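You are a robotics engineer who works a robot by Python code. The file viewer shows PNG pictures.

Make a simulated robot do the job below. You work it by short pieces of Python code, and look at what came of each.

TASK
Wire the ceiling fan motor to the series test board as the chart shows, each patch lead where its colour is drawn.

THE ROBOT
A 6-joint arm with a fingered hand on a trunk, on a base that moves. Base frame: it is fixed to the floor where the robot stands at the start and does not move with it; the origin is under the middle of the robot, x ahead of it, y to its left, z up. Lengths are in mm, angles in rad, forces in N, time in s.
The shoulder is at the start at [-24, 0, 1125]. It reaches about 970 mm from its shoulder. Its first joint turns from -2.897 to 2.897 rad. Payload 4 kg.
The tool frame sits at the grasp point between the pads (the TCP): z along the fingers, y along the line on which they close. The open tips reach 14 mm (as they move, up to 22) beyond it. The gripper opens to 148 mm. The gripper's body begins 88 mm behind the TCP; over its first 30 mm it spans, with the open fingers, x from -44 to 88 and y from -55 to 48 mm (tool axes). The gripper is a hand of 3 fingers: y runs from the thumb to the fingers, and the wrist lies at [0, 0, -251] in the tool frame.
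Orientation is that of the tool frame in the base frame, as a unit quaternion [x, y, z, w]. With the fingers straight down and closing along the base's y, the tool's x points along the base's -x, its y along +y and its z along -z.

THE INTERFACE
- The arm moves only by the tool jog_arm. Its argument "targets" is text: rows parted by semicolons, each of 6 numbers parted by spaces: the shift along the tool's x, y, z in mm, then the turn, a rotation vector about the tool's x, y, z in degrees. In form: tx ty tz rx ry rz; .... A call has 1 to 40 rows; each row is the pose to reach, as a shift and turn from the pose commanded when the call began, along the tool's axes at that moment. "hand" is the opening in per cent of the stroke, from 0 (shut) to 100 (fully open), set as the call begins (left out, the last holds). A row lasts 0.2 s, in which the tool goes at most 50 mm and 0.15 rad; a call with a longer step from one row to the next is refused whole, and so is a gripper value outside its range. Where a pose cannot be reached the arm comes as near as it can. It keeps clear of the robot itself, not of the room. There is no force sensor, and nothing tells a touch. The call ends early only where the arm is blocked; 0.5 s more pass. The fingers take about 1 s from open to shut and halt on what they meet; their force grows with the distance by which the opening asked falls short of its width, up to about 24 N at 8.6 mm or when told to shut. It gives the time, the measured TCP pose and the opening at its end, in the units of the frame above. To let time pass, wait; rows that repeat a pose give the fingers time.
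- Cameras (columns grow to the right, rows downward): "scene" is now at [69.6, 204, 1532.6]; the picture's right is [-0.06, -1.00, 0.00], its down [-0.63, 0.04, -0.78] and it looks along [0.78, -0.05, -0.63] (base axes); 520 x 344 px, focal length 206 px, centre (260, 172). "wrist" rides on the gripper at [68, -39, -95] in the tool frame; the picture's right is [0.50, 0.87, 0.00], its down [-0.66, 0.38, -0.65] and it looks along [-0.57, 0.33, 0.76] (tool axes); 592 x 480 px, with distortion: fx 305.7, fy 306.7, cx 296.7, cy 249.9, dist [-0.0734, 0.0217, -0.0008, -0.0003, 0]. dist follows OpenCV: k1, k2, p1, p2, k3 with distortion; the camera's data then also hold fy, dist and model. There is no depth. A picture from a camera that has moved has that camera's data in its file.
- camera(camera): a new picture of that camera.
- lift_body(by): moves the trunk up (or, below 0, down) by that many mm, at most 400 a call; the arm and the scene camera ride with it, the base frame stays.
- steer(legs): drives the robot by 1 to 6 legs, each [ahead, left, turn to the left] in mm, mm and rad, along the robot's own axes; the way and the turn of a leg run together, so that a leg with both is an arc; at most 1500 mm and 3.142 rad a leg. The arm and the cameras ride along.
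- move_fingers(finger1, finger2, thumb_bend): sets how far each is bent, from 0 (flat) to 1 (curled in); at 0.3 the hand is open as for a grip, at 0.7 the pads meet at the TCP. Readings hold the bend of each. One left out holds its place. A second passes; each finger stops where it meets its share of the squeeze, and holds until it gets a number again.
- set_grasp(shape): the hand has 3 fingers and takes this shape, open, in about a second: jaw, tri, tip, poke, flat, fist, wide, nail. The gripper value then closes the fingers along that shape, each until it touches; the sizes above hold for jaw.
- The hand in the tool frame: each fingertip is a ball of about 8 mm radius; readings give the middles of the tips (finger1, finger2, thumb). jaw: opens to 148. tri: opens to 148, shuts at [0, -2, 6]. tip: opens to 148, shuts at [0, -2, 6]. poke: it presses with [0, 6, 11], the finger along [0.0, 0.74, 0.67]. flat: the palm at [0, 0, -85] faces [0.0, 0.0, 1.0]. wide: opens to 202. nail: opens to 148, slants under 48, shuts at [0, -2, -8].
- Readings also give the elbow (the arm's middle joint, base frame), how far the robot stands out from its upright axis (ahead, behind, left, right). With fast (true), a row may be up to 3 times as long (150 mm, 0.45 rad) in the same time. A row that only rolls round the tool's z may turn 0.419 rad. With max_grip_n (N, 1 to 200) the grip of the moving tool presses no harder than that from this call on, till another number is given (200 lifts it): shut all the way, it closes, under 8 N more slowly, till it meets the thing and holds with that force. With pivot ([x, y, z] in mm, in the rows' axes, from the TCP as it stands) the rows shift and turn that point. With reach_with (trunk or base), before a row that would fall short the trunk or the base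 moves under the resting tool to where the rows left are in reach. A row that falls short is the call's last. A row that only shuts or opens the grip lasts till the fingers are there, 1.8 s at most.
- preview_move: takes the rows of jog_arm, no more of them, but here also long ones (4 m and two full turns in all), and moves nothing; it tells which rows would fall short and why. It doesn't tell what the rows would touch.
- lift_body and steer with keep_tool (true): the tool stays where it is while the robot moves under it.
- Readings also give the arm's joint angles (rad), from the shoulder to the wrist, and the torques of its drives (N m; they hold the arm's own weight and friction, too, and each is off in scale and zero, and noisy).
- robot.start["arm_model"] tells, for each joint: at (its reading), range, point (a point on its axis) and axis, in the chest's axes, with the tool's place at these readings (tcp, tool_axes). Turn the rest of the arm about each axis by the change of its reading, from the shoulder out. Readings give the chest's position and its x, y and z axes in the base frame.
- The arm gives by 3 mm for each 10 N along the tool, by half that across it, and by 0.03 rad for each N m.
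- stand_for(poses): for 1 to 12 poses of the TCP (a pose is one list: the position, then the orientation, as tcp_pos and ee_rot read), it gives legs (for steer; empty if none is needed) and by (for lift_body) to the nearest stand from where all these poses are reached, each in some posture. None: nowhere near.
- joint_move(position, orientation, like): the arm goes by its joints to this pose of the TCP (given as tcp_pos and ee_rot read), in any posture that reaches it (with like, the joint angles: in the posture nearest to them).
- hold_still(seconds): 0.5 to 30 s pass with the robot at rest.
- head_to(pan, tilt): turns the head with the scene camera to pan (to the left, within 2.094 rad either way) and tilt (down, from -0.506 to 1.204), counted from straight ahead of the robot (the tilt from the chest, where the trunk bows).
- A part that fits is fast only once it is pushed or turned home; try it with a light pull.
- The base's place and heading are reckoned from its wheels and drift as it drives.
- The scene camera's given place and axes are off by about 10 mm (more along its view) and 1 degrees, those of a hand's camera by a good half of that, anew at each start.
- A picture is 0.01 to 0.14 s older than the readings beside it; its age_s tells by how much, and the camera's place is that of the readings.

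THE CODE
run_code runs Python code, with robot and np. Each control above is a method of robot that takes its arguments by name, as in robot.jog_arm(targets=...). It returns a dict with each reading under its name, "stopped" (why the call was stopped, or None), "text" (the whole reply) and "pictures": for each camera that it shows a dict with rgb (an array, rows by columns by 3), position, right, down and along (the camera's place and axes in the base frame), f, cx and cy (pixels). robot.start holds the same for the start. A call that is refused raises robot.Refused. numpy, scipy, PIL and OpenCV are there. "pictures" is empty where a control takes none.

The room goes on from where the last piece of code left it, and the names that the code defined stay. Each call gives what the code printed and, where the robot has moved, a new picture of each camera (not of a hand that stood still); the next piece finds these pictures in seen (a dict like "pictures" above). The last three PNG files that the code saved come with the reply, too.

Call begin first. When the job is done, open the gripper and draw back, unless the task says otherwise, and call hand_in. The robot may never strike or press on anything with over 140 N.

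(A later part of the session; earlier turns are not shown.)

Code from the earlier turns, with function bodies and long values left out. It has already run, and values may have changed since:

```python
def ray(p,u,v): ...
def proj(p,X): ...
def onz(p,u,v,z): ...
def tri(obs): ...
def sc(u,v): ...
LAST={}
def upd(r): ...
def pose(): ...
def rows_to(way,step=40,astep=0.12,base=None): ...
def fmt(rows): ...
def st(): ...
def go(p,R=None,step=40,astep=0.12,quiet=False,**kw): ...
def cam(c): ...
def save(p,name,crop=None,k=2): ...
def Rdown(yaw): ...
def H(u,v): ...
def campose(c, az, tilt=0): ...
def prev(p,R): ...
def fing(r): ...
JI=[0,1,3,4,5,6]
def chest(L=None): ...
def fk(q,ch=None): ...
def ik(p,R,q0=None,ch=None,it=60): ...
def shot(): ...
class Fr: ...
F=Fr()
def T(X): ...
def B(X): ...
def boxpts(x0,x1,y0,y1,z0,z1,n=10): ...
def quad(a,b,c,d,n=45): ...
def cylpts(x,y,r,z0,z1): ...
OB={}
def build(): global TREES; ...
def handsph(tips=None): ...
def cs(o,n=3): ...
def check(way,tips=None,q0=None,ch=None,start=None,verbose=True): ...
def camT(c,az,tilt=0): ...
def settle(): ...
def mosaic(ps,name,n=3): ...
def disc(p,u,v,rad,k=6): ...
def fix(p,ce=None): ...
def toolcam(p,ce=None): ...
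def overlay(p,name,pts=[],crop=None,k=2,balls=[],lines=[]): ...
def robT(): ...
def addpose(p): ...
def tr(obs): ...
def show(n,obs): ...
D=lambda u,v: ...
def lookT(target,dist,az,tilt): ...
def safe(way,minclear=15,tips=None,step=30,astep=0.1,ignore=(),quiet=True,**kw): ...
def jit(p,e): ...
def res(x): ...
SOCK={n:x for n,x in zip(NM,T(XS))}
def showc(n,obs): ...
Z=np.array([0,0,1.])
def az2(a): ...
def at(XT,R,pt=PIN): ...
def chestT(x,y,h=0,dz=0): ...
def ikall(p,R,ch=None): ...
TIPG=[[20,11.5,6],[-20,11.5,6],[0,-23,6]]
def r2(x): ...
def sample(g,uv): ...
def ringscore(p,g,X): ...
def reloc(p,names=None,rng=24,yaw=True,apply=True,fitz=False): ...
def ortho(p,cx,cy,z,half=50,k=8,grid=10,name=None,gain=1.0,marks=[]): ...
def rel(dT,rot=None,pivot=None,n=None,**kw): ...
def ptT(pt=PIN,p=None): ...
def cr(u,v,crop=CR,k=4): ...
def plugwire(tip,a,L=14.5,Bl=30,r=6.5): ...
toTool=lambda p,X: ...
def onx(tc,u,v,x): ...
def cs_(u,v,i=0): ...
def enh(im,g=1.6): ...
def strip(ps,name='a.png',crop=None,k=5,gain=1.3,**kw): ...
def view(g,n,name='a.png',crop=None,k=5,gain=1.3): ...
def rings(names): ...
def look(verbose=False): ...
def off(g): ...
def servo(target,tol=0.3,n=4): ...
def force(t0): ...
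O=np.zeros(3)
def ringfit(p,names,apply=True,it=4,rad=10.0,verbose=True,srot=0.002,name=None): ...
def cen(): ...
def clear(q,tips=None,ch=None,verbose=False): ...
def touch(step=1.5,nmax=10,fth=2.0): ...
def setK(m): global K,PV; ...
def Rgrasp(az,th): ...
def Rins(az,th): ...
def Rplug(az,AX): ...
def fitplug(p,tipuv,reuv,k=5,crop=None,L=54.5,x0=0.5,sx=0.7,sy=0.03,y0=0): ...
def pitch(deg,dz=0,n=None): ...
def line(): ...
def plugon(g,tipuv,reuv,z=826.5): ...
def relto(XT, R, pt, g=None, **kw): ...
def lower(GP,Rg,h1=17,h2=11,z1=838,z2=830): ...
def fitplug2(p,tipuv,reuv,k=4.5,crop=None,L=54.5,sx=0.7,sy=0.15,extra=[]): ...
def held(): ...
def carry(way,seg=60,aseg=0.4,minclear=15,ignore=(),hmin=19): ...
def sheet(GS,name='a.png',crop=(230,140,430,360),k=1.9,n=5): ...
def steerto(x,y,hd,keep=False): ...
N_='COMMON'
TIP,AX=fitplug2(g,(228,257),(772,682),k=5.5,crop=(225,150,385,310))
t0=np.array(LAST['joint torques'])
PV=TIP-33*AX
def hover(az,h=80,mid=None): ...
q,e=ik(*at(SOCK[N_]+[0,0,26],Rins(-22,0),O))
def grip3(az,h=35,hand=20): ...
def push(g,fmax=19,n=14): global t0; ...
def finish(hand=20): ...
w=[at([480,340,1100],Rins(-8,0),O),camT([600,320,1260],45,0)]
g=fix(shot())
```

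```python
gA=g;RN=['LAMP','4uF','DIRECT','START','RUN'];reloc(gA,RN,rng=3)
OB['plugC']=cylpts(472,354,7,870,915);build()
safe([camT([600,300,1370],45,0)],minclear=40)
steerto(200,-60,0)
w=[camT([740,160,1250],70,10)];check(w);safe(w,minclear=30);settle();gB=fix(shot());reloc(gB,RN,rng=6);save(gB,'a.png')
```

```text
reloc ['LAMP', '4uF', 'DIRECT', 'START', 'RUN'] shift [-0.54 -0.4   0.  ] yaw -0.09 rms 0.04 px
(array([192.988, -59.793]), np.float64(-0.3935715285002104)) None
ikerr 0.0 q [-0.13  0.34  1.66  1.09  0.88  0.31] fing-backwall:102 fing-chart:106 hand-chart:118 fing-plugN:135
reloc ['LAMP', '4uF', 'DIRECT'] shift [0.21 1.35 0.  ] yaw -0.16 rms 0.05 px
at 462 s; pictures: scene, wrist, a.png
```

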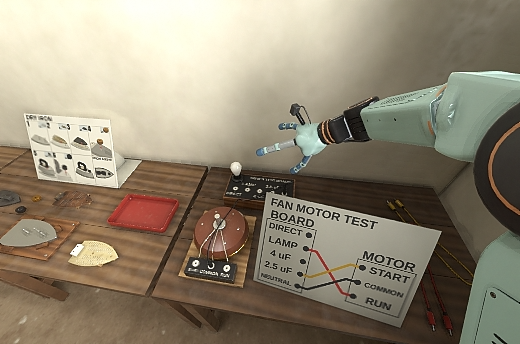

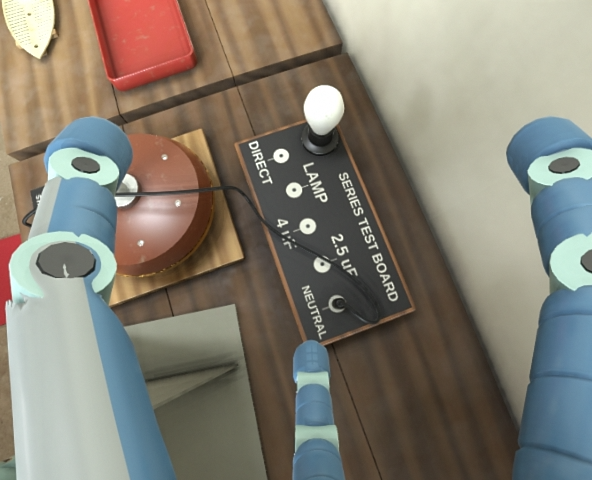

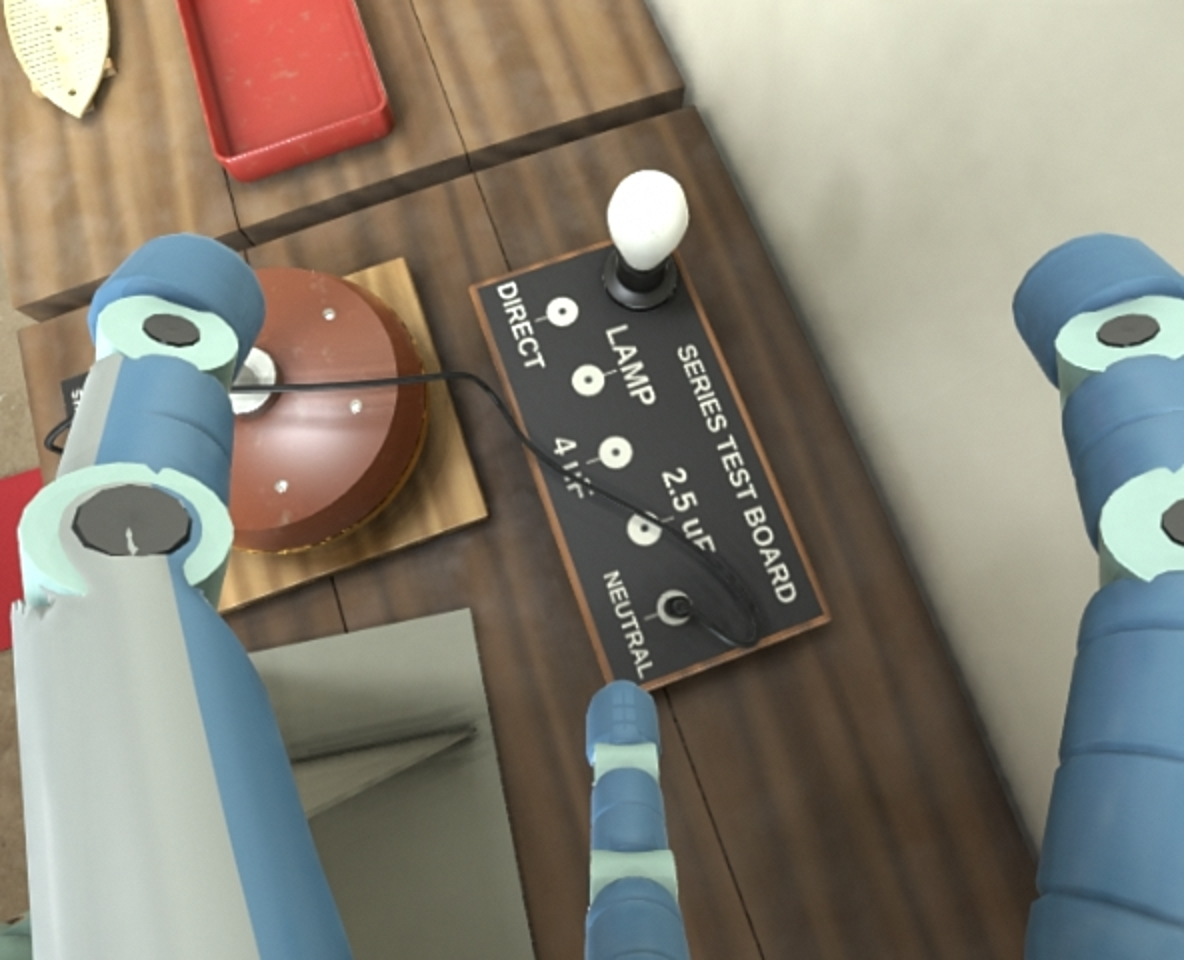

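```python
safe([camT([700,-40,1330],40,0)],minclear=30)
steerto(190,-190,0);print(LAST['stands out'])
w=[camT([740,-270,1200],25,5)];check(w);safe(w,minclear=30);settle();gY=fix(shot());save(gY,'a.png')
ortho(gY,830,-300,826.5,half=70,k=6,grid=20,name='b.png',gain=1.3);
```

```text
(array([ 190.197, -191.502]), np.float64(0.05119491430732381)) None
[591.0, 279.0, 332.0, 260.0]
ikerr 0.0 q [0.36 0.24 1.95 1.3  0.6  0.26] fing-chart:89 hand-chart:100 hand-rightwall:113 arm-rightwall:113
at 469 s; pictures: scene, wrist, a.png, b.png
```

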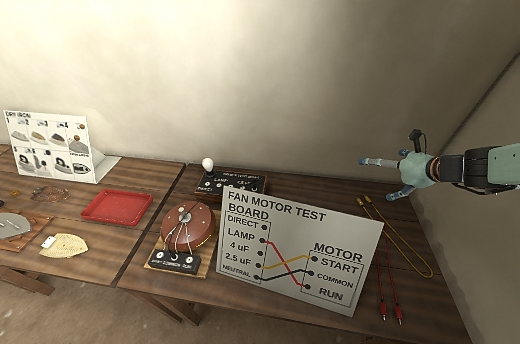

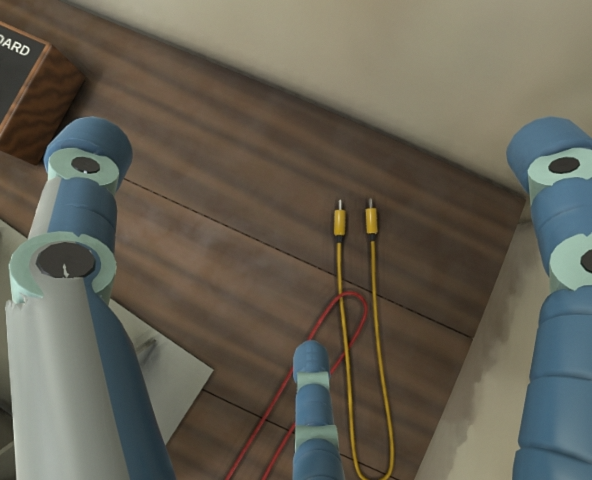

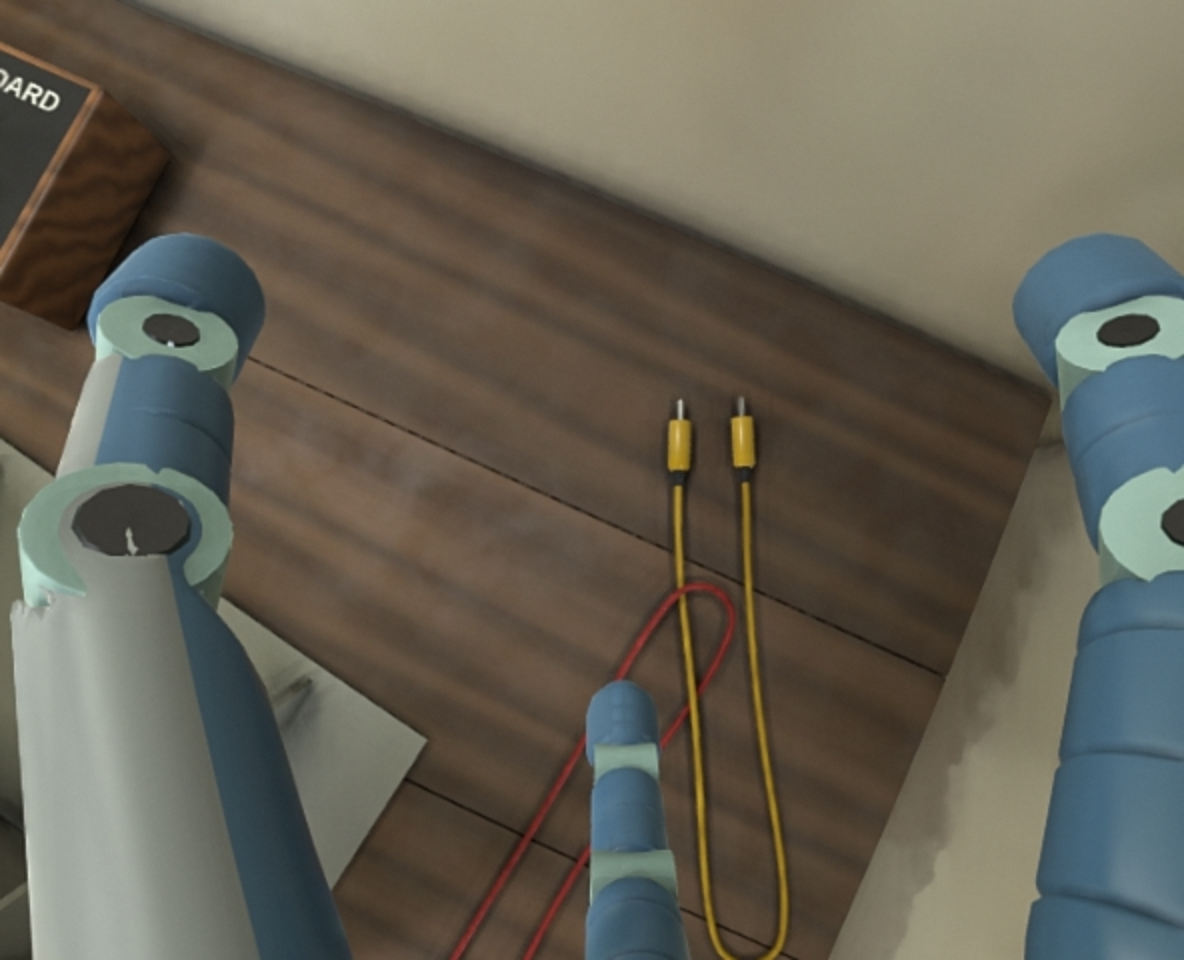

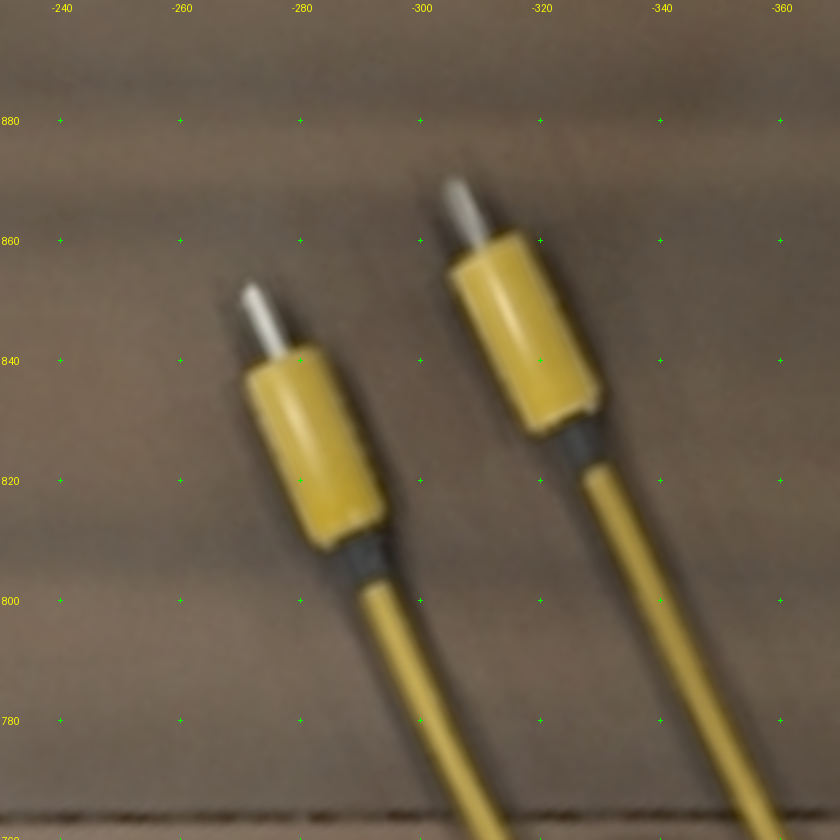

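```python
import inspect
print(robT(), pose())
g=fix(shot()); save(g,'w.png') if False else None
from PIL import Image
Image.fromarray(g['rgb']).resize((1184,960),Image.LANCZOS).save('w.png')
s=cam('scene'); Image.fromarray(s['rgb']).resize((1040,688),Image.LANCZOS).save('s.png')
```

```text
ray (p, u, v)
proj (p, X)
onz (p, u, v, z)
tri (obs)
sc (u, v)
upd (r)
pose ()
rows_to (way, step=40, astep=0.12, base=None)
fmt (rows)
st ()
go (p, R=None, step=40, astep=0.12, quiet=False, **kw)
cam (c)
save (p, name, crop=None, k=2)
Rdown (yaw)
H (u, v)
campose (c, az, tilt=0)
prev (p, R)
T (X)
show (n, obs)
fing (r)
chest (L=None)
fk (q, ch=None)
ik (p, R, q0=None, ch=None, it=60)
shot ()
B (X)
boxpts (x0, x1, y0, y1, z0, z1, n=10)
quad (a, b, c, d, n=45)
cylpts (x, y, r, z0, z1)
build ()
handsph (tips=None)
clear (q, tips=None, ch=None, verbose=False)
cs (o, n=3)
check (way, tips=None, q0=None, ch=None, start=None, verbose=True)
camT (c, az, tilt=0)
settle ()
mosaic (ps, name, n=3)
least_squares (fun, x0, jac='2-point', bounds=(-inf, inf), method='trf', ftol=1e-08, xtol=1e-08, gtol=1e-08, x_scale=None, loss='linear', f_scale=1.0, diff_step=None, tr_solver=None, tr_options=None, jac_sparsity=None, max_nfev=None, verbose=0, args=(), kwargs=None, callback=None, workers=None)
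disc (p, u, v, rad, k=6)
fix (p, ce=None)
res (x)
toolcam (p, ce=None)
overlay (p, name, pts=[], crop=None, k=2, balls=[], lines=[])
showc (n, obs)
robT ()
addpose (p)
tr (obs)
D (u, v)
lookT (target, dist, az, tilt)
safe (way, minclear=15, tips=None, step=30, astep=0.1, ignore=(), quiet=True, **kw)
jit (p, e)
az2 (a)
Rgrasp (az, th)
Rins (az, th)
at (XT, R, pt=array([0. , 8.5, 8. ]))
chestT (x, y, h=0, dz=0)
ikall (p, R, ch=None)
r2 (x)
sample (g, uv)
ringscore (p, g, X)
reloc (p, names=None, rng=24, yaw=True, apply=True, fitz=False)
ortho (p, cx, cy, z, half=50, k=8, grid=10, name=None, gain=1.0, marks=[])
rel (dT, rot=None, pivot=None, n=None, **kw)
ptT (pt=array([0. , 8.5, 8. ]), p=None)
line ()
cr (u, v, crop=(200, 140, 480, 380), k=4)
plugwire (tip, a, L=14.5, Bl=30, r=6.5)
toTool (p, X)
strip (ps, name='a.png', crop=None, k=5, gain=1.3, **kw)
onx (tc, u, v, x)
cs_ (u, v, i=0)
Rplug (az, AX)
enh (im, g=1.6)
fitplug (p, tipuv, reuv, k=5, crop=None, L=54.5, x0=0.5, sx=0.7, sy=0.03, y0=0)
view (g, n, name='a.png', crop=None, k=5, gain=1.3)
ringfit (p, names, apply=True, it=4, rad=10.0, verbose=True, srot=0.002, name=None)
rings (names)
look (verbose=False)
off (g)
servo (target, tol=0.3, n=4)
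pitch (deg, dz=0, n=None)
force (t0)
cen ()
touch (step=1.5, nmax=10, fth=2.0)
setK (m)
plugon (g, tipuv, reuv, z=826.5)
relto (XT, R, pt, g=None, **kw)
lower (GP, Rg, h1=17, h2=11, z1=838, z2=830)
fitplug2 (p, tipuv, reuv, k=4.5, crop=None, L=54.5, sx=0.7, sy=0.15, extra=[])
held ()
sheet (GS, name='a.png', crop=(230, 140, 430, 360), k=1.9, n=5)
steerto (x, y, hd, keep=False)
hover (az, h=80, mid=None)
grip3 (az, h=35, hand=20)
push (g, fmax=19, n=14)
finish (hand=20)
(array([ 190.232, -191.723]), np.float64(0.05119491430732381)) (array([ 803. ,  -26.3, 1077.7]), Rotation.from_matrix(array([[ 0.783,  0.329,  0.528],
                            [ 0.041, -0.874,  0.484],
                            [ 0.621, -0.358, -0.697]])))
at 469 s; pictures: w.png, s.png
```

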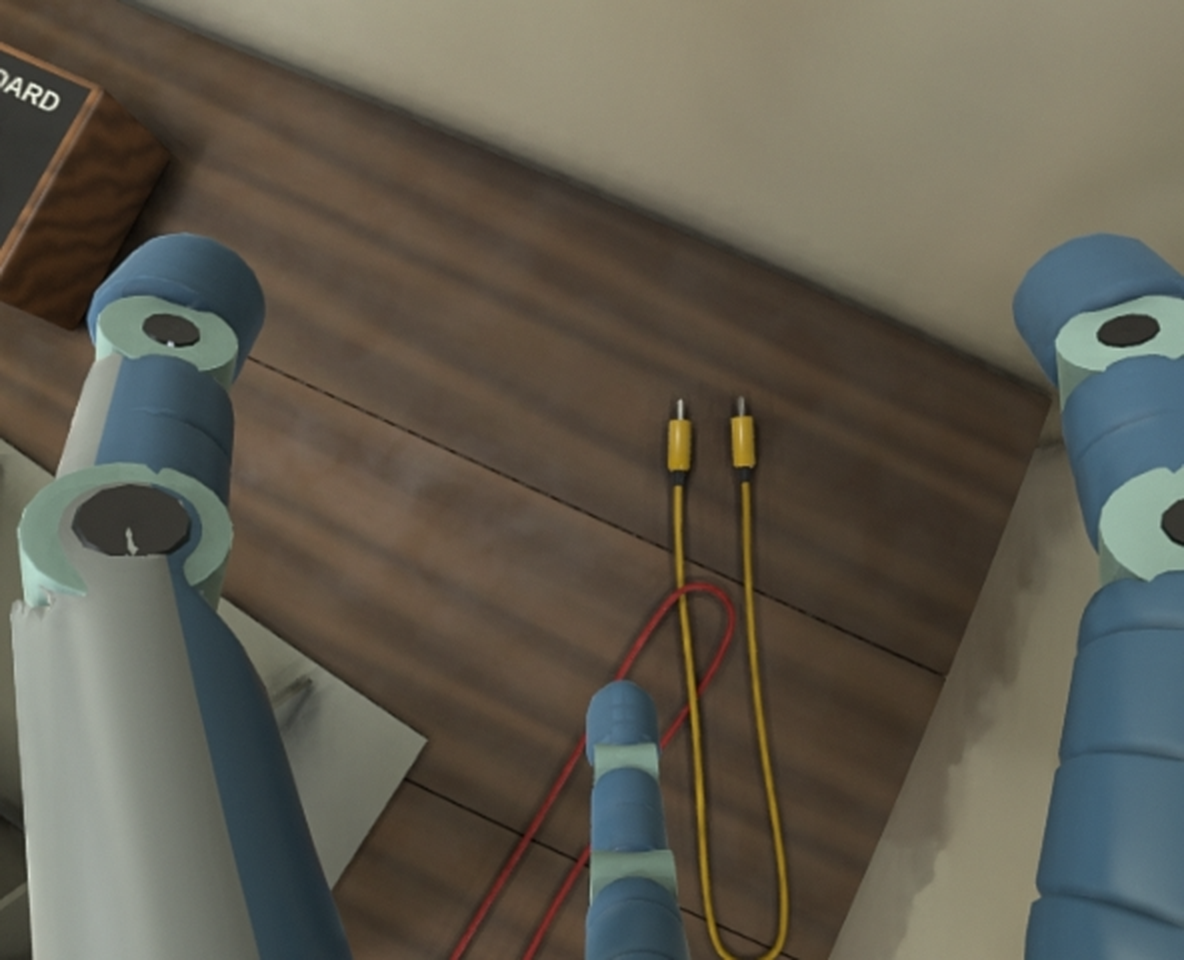

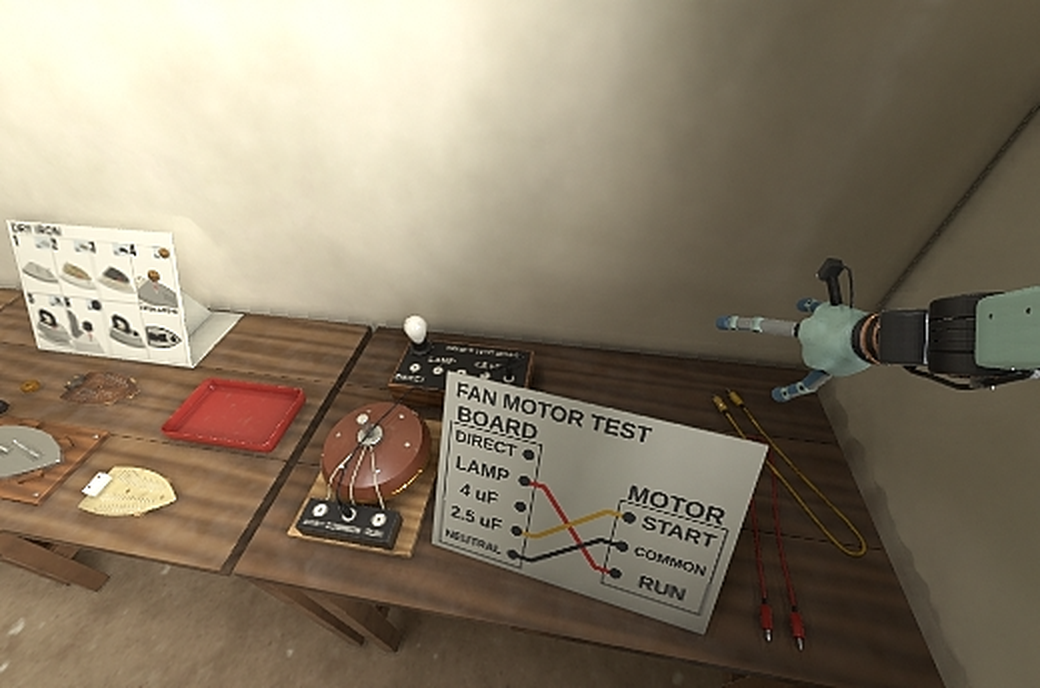

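```python
print(OB.keys()); print(SOCK); print(TIP,AX,PV,TIPG); print(F.R.as_rotvec(),F.t); print(LAST.keys()); print(LAST['text'][:1500])
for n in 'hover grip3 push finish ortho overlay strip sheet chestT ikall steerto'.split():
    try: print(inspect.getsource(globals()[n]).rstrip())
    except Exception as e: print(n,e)
```

```text
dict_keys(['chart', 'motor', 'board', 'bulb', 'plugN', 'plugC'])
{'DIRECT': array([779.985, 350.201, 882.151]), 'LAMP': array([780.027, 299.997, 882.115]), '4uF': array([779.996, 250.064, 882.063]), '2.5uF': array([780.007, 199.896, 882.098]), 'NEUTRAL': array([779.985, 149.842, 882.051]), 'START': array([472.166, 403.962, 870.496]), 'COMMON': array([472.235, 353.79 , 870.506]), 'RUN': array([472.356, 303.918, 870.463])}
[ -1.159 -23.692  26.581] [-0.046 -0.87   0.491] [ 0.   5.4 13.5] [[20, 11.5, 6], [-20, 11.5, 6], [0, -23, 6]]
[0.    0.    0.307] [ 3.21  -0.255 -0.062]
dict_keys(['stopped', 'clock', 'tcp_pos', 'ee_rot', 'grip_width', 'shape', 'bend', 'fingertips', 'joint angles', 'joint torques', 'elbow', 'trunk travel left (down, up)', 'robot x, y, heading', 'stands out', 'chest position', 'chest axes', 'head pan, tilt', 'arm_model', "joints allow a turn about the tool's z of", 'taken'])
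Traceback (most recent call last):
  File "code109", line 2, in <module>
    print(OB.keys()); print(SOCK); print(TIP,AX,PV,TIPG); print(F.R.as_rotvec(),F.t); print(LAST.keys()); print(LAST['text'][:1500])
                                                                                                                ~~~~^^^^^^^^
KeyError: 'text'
at 469 s; pictures: none, as the robot has not moved
```

```python
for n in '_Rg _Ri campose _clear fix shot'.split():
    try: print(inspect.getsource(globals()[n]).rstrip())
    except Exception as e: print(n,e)
F.t[2]=0
w=[camT([700,-300,1050],20,5)]
check(w);safe(w,minclear=12);settle();g=fix(shot());gY2=g
save(g,'a.png');ortho(g,760,-320,823,half=130,k=4,grid=20,name='b.png',gain=1.3)
```

```text
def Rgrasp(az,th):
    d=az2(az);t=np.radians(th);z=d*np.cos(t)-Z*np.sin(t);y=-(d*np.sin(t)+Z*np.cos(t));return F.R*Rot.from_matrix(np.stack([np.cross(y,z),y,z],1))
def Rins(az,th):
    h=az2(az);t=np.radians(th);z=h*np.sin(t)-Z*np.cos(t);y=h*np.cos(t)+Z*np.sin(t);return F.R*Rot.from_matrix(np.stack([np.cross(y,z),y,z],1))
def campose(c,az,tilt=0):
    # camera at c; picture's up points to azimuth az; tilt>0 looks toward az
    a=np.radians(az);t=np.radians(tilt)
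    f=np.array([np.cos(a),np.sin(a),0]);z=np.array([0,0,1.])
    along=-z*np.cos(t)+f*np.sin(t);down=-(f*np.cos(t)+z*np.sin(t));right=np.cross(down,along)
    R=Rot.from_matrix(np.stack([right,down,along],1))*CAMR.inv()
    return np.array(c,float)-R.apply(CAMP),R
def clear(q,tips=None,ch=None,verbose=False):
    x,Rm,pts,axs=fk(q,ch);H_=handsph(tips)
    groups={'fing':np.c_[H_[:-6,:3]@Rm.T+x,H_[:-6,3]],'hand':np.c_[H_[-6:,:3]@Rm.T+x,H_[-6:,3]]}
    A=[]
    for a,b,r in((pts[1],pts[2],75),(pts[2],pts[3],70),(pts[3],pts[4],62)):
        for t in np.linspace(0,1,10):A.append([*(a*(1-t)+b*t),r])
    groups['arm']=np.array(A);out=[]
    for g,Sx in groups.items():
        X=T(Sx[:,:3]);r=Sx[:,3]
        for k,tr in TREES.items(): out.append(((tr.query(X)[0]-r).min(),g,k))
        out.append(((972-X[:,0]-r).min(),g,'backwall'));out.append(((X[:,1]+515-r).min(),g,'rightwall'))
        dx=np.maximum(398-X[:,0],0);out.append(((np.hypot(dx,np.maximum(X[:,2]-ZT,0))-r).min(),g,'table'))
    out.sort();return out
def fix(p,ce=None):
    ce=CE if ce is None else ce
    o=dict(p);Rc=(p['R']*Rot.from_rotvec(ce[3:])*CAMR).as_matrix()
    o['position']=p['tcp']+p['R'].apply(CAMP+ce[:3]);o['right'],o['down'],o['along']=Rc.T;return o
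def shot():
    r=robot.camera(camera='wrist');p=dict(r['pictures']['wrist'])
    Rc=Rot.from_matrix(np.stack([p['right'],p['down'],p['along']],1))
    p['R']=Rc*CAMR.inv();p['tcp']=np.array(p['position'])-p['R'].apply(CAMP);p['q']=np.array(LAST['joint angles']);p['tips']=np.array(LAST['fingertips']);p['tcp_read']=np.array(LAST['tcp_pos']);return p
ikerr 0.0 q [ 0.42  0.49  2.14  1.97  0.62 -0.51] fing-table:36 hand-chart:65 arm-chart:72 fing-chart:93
at 471 s; pictures: scene, wrist, a.png, b.png
```

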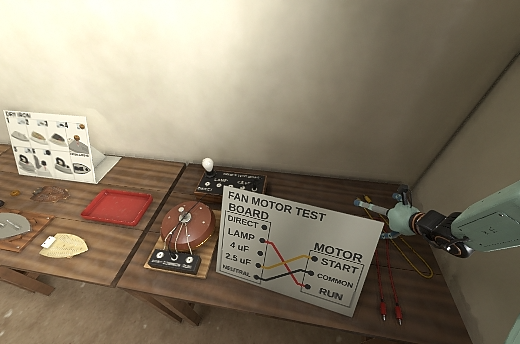

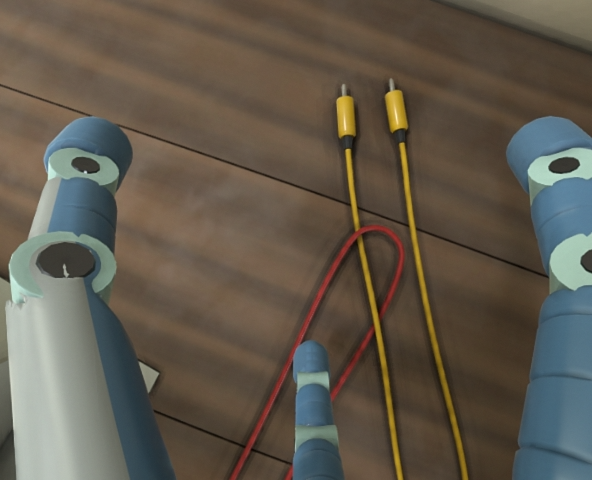

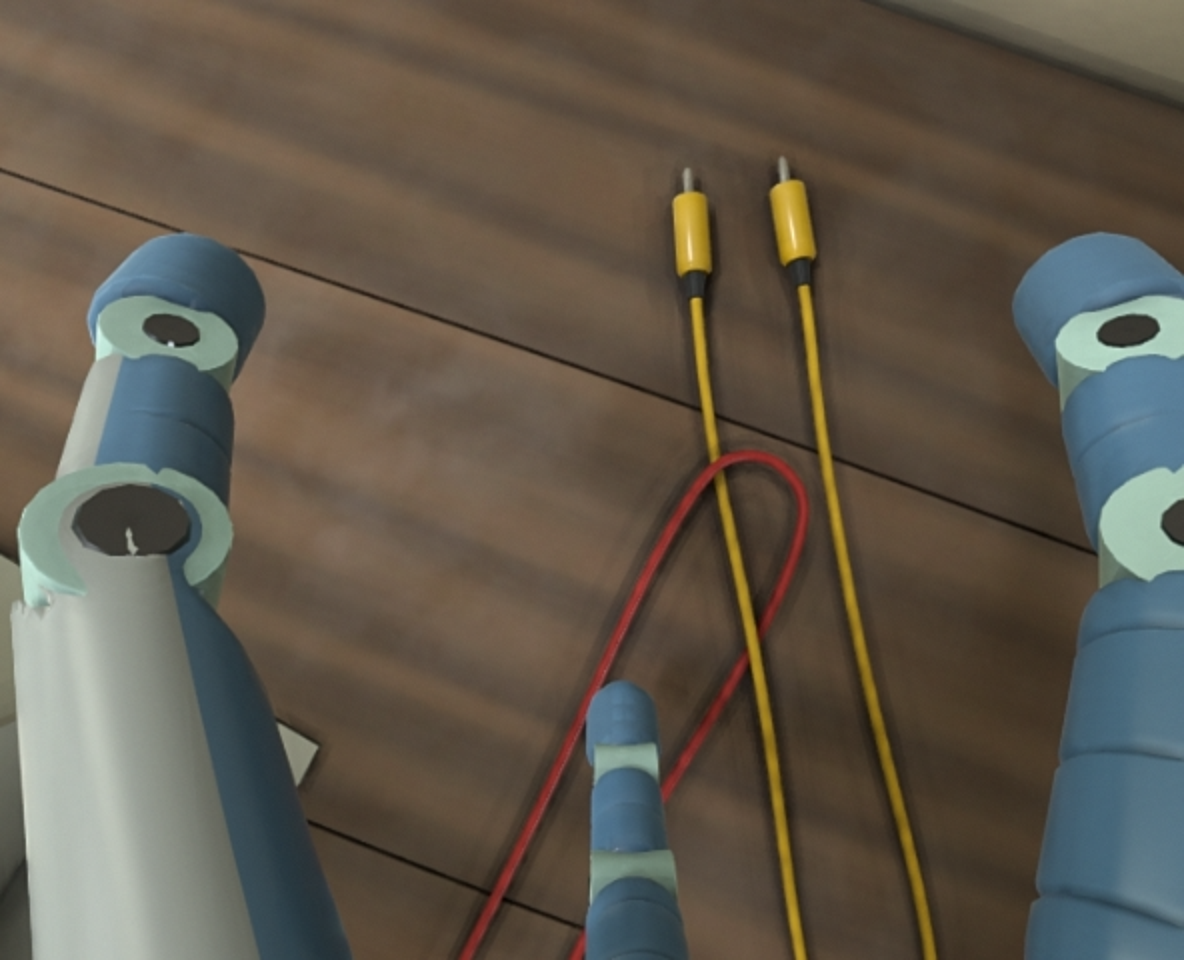

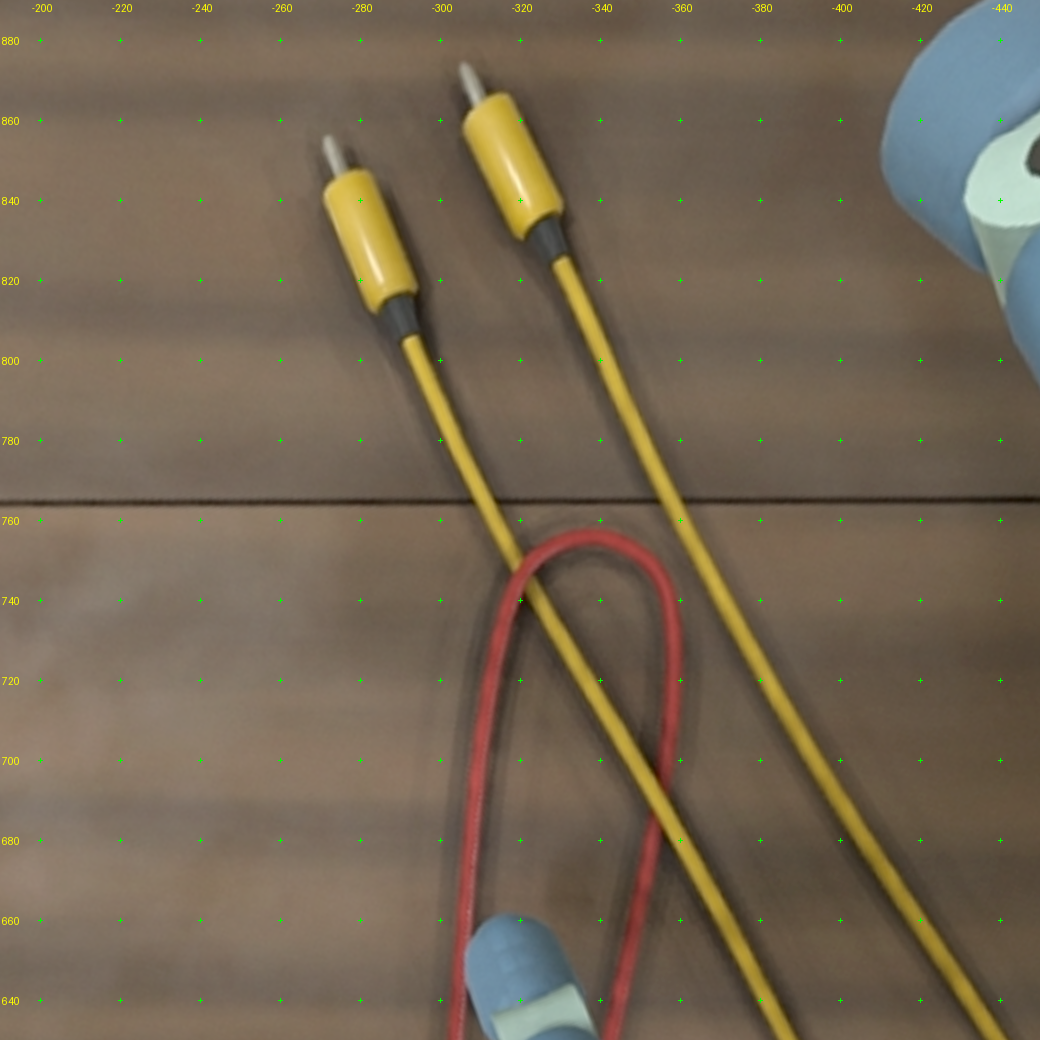

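```python
tp2,az2_=plugon(g,H(783,157),H(803,285));tp1,az1_=plugon(g,H(688,168),H(697,297))
rel([0,0,70])
upd(robot.set_grasp(shape='nail'));line()
for h in (40,30,22,16,10,5,0):
    upd(robot.jog_arm(targets='0 0 0 0 0 0',hand=h));settle();print(h,LAST['grip_width'],LAST['fingertips'],LAST['bend'])
    if h==16: g16=fix(shot())
g0=fix(shot());strip([g16,g0],crop=(170,100,450,400),k=2.5)
```

```text
tip [ 871.288 -306.099  826.5  ] rear [ 823.162 -329.306  826.5  ] len 53.4 az 25.7
tip [ 853.479 -272.455  826.5  ] rear [ 804.325 -292.762  826.5  ] len 53.2 az 22.4
[ 721.4 -294.8  986. ] w 147.8 [[71.1, 40.5, 5.8], [-71.1, 41.2, 6.5], [0.2, -81.8, 5.8]] [0.3, 0.3, 0.3] [0.62, -15.77, 0.18, -5.41, 0.33, 0.53, 0.09]
40 57.3 [[32.2, 18.2, -2.7], [-32.0, 18.4, -0.4], [-0.1, -37.3, -2.4]] [0.56, 0.56, 0.47]
30 42.3 [[25.8, 15.4, -8.8], [-25.8, 15.6, -7.3], [-0.4, -30.7, -8.0]] [0.62, 0.62, 0.51]
22 31.3 [[20.9, 12.2, -8.1], [-20.4, 13.0, -8.6], [-0.1, -24.7, -8.0]] [0.66, 0.66, 0.54]
16 23.2 [[17.6, 9.5, -7.8], [-16.0, 10.1, -7.9], [0.4, -19.3, -8.3]] [0.7, 0.69, 0.57]
10 14.7 [[12.8, 7.1, -8.4], [-13.2, 8.6, -7.1], [-0.2, -16.1, -8.0]] [0.72, 0.71, 0.6]
5 7.3 [[10.4, 5.9, -8.0], [-10.3, 6.2, -8.0], [-0.6, -12.2, -7.5]] [0.73, 0.73, 0.62]
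0 0.0 [[6.0, 4.8, -8.0], [-5.4, 3.6, -8.6], [-0.1, -5.1, -8.1]] [0.75, 0.75, 0.65]
at 485 s; pictures: scene, wrist, a.png
```

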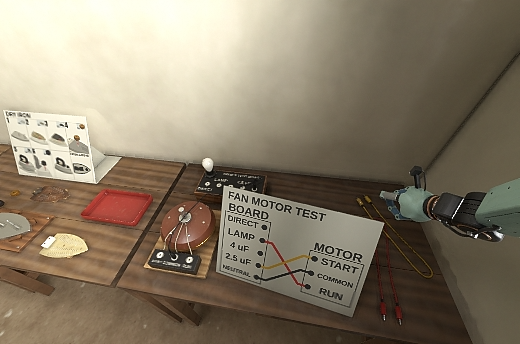

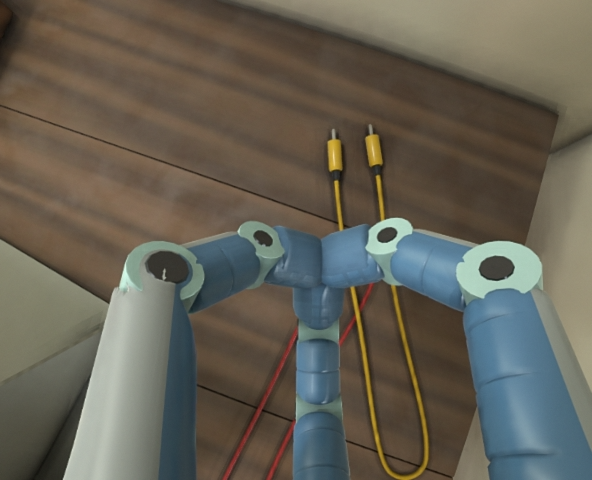

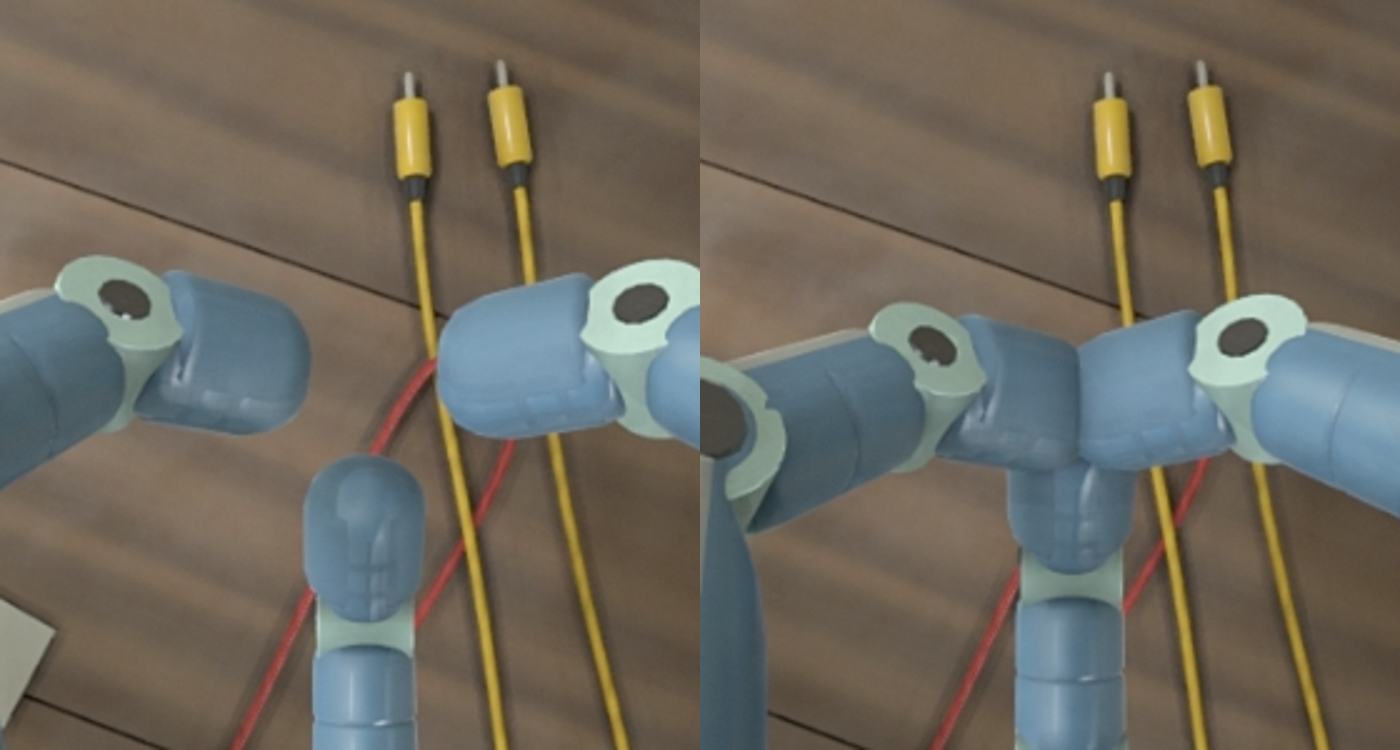

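```python
NP=np.array([0,-4.4,-8.]);setK(0)
upd(robot.jog_arm(targets='0 0 0 0 0 0',hand=17));settle()
C=tp2-29.5*az2(az2_);Rn=Rins(az2_+90,0)
w=[at([C[0]-40,C[1],930],Rn,NP),at([C[0],C[1],865],Rn,NP)]
check(w);check(w+[at([C[0],C[1],828],Rn,NP)]);safe(w,minclear=10);settle();g=fix(shot());print(ptT(NP,g),C)
overlay(g,'a.png',crop=(150,100,470,420),k=3.5,lines=plugwire(B(tp2),F.R.apply(az2(az2_))))
ortho(g,C[0],C[1],826.5,half=50,k=9,name='b.png',gain=1.3,marks=[C[:2],tp2[:2]])
```

```text
ikerr 318.9 q [0.19 1.06 0.85 0.03 1.11 3.  ] fing-table:36 hand-chart:51 arm-chart:55 hand-backwall:55
ikerr 318.9 q [0.19 1.12 0.83 0.03 1.06 3.  ] fing-table:-1 hand-chart:51 arm-chart:54 hand-backwall:55
Traceback (most recent call last):
  File "code114", line 6, in <module>
    check(w);check(w+[at([C[0],C[1],828],Rn,NP)]);safe(w,minclear=10);settle();g=fix(shot());print(ptT(NP,g),C)
                                                  ~~~~^^^^^^^^^^^^^^^
  File "code23", line 4, in safe
    if e>2 or o[0][0]<minclear: raise RuntimeError('unsafe: ikerr %.1f %s q %s'%(e,cs(o),q.round(2)))
                                ^^^^^^^^^^^^^^^^^^^^^^^^^^^^^^^^^^^^^^^^^^^^^^^^^^^^^^^^^^^^^^^^^^^^^
RuntimeError: unsafe: ikerr 318.9 fing-table:36 hand-chart:51 arm-chart:55 q [0.19 1.06 0.   0.85 0.03 1.11 3.  ]
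at 486 s; pictures: scene, wrist
```

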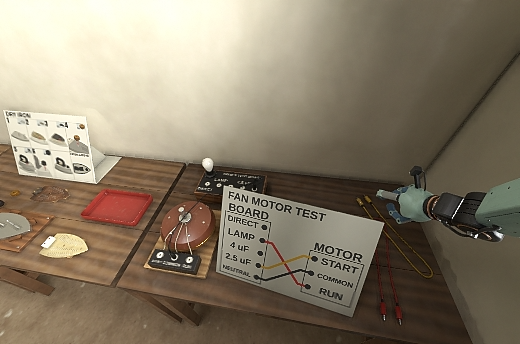

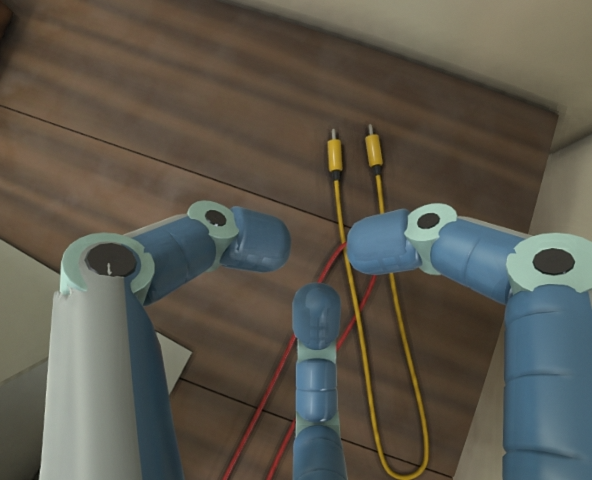

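```python
Rn=Rins(az2_-90,0)
w=[at([C[0]-40,C[1],930],Rn,NP),at([C[0],C[1],865],Rn,NP)]
check(w);check(w+[at([C[0],C[1],828],Rn,NP)]);safe(w,minclear=10);settle();g=fix(shot());print(ptT(NP,g),C)
overlay(g,'a.png',crop=(150,100,470,420),k=3.5,lines=plugwire(B(tp2),F.R.apply(az2(az2_))))
ortho(g,C[0],C[1],826.5,half=50,k=9,name='b.png',gain=1.3,marks=[C[:2],tp2[:2]])
```

```text
ikerr 0.0 q [0.2  1.08 0.8  0.03 1.13 0.91] fing-table:36 hand-backwall:43 arm-backwall:51 fing-backwall:57
ikerr 0.0 q [0.2  1.14 0.78 0.03 1.09 0.91] fing-table:-1 hand-backwall:43 arm-chart:49 arm-backwall:51
[ 844.627 -319.986  864.391] [ 844.716 -318.912  826.5  ]
at 491 s; pictures: scene, wrist, a.png, b.png
```

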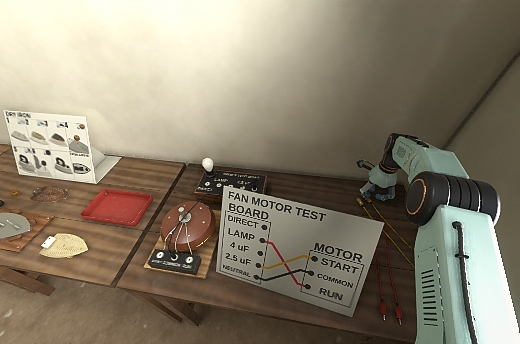

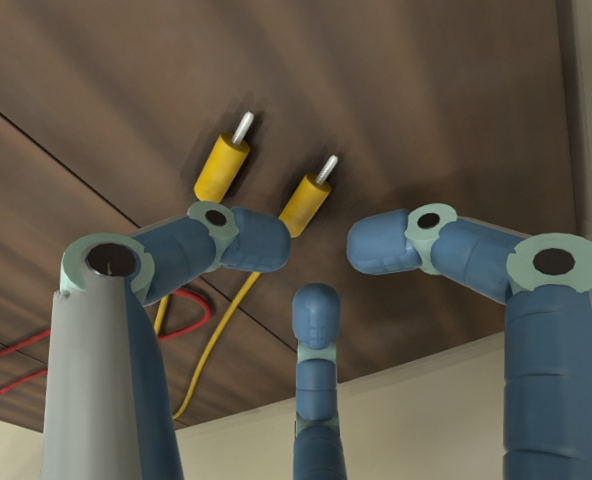

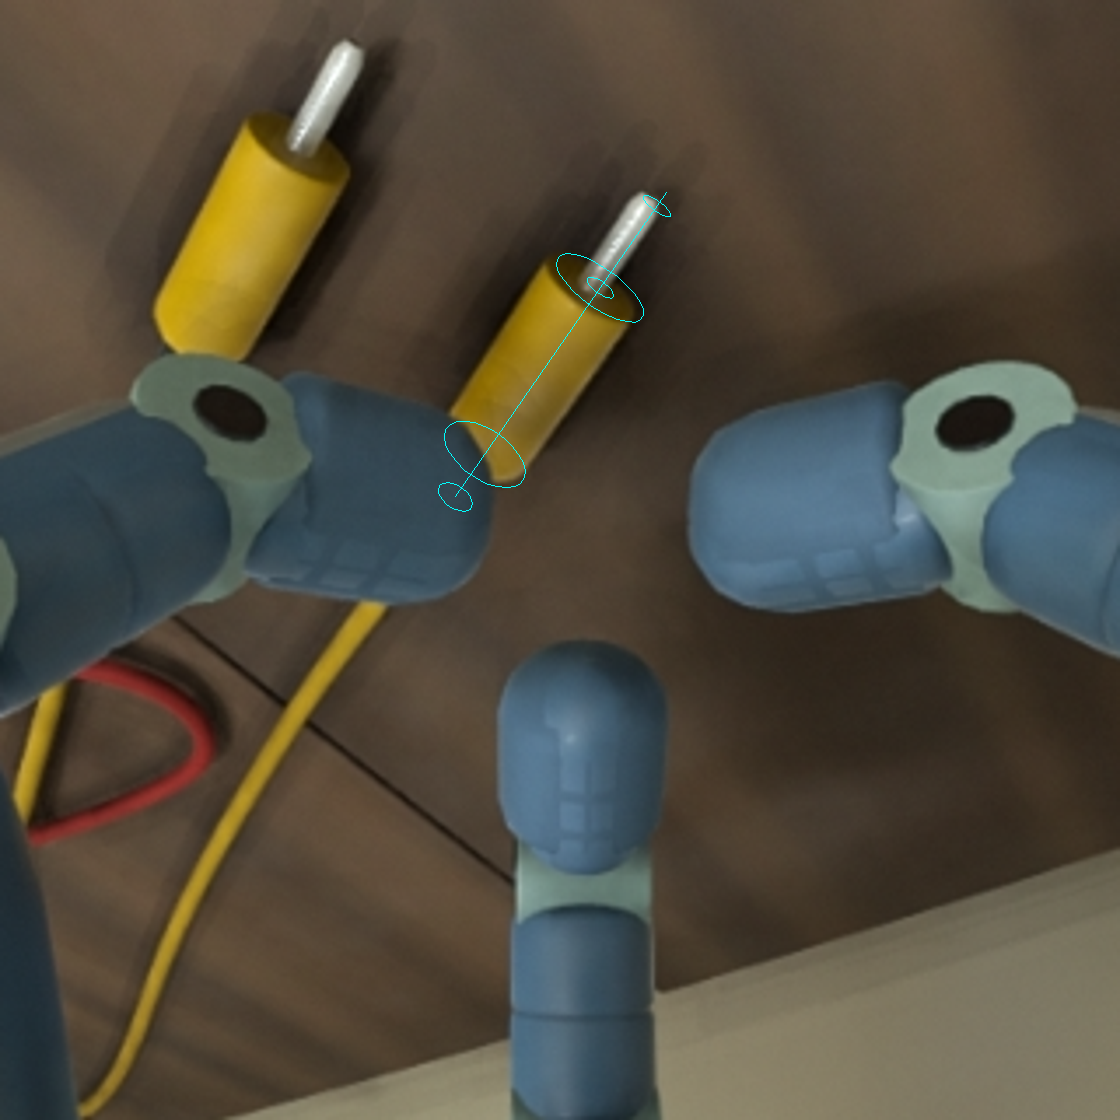

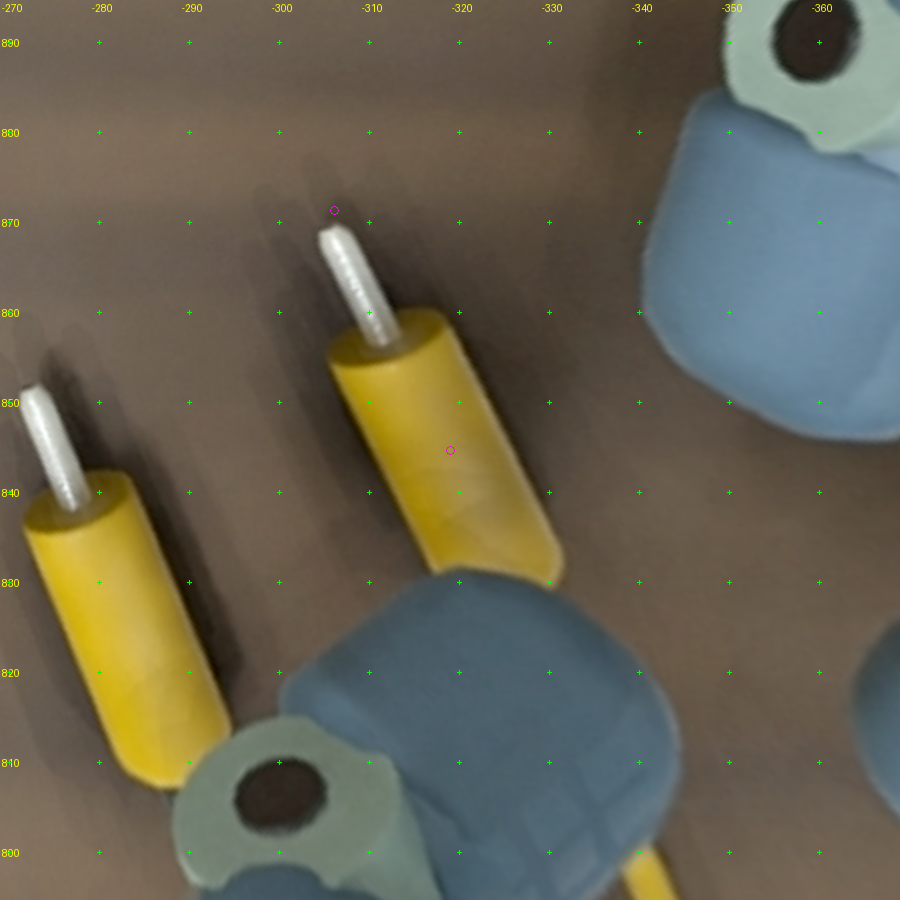

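```python
C=np.array([843.8,-318.3,826.5])
def naildown(C,Rn,zt=820):
    relto([C[0],C[1],zt+22],Rn,NP);settle();relto([C[0],C[1],zt+13],Rn,NP);settle();g=fix(shot());print(ptT(NP,g))
    t0=np.array(LAST['joint torques']);f0=np.array(LAST['fingertips'])
    for i in range(8):
        rel([0,0,-1.3]);f=force(t0);df=np.abs(np.array(LAST['fingertips'])-f0).max();print(ptT(NP).round(1),f,'df %.1f'%df)
        if f[2]>2.5: break
    return fix(shot())
g1=naildown(C,Rn)
upd(robot.jog_arm(targets='0 0 0 0 0 0',hand=0,max_grip_n=5));settle();line();g2=fix(shot())
rel([0,0,24],n=3);line();g3=fix(shot())
strip([g1,g2,g3],crop=(230,160,400,340),k=3)
```

```text
[ 843.426 -318.8    833.783]
[ 843.7 -317.9  834.8] [-0.1 -0.5  3.7] df 1.9
[ 848.9 -326.3  810.8] w 16.1 [[12.3, 8.4, -10.6], [-12.9, 9.3, -8.4], [-0.2, -16.5, -7.5]] [0.72, 0.71, 0.59] [-0.32, -22.79, 0.32, -4.74, 0.07, -0.2, 0.09]
[ 847.4 -326.1  831.2] w 16.0 [[13.0, 7.7, -8.5], [-12.7, 7.4, -9.0], [-0.2, -16.5, -7.5]] [0.72, 0.72, 0.59] [0.69, -26.97, 0.34, -6.97, 0.0, -0.15, 0.07]
at 496 s; pictures: scene, wrist, a.png
```

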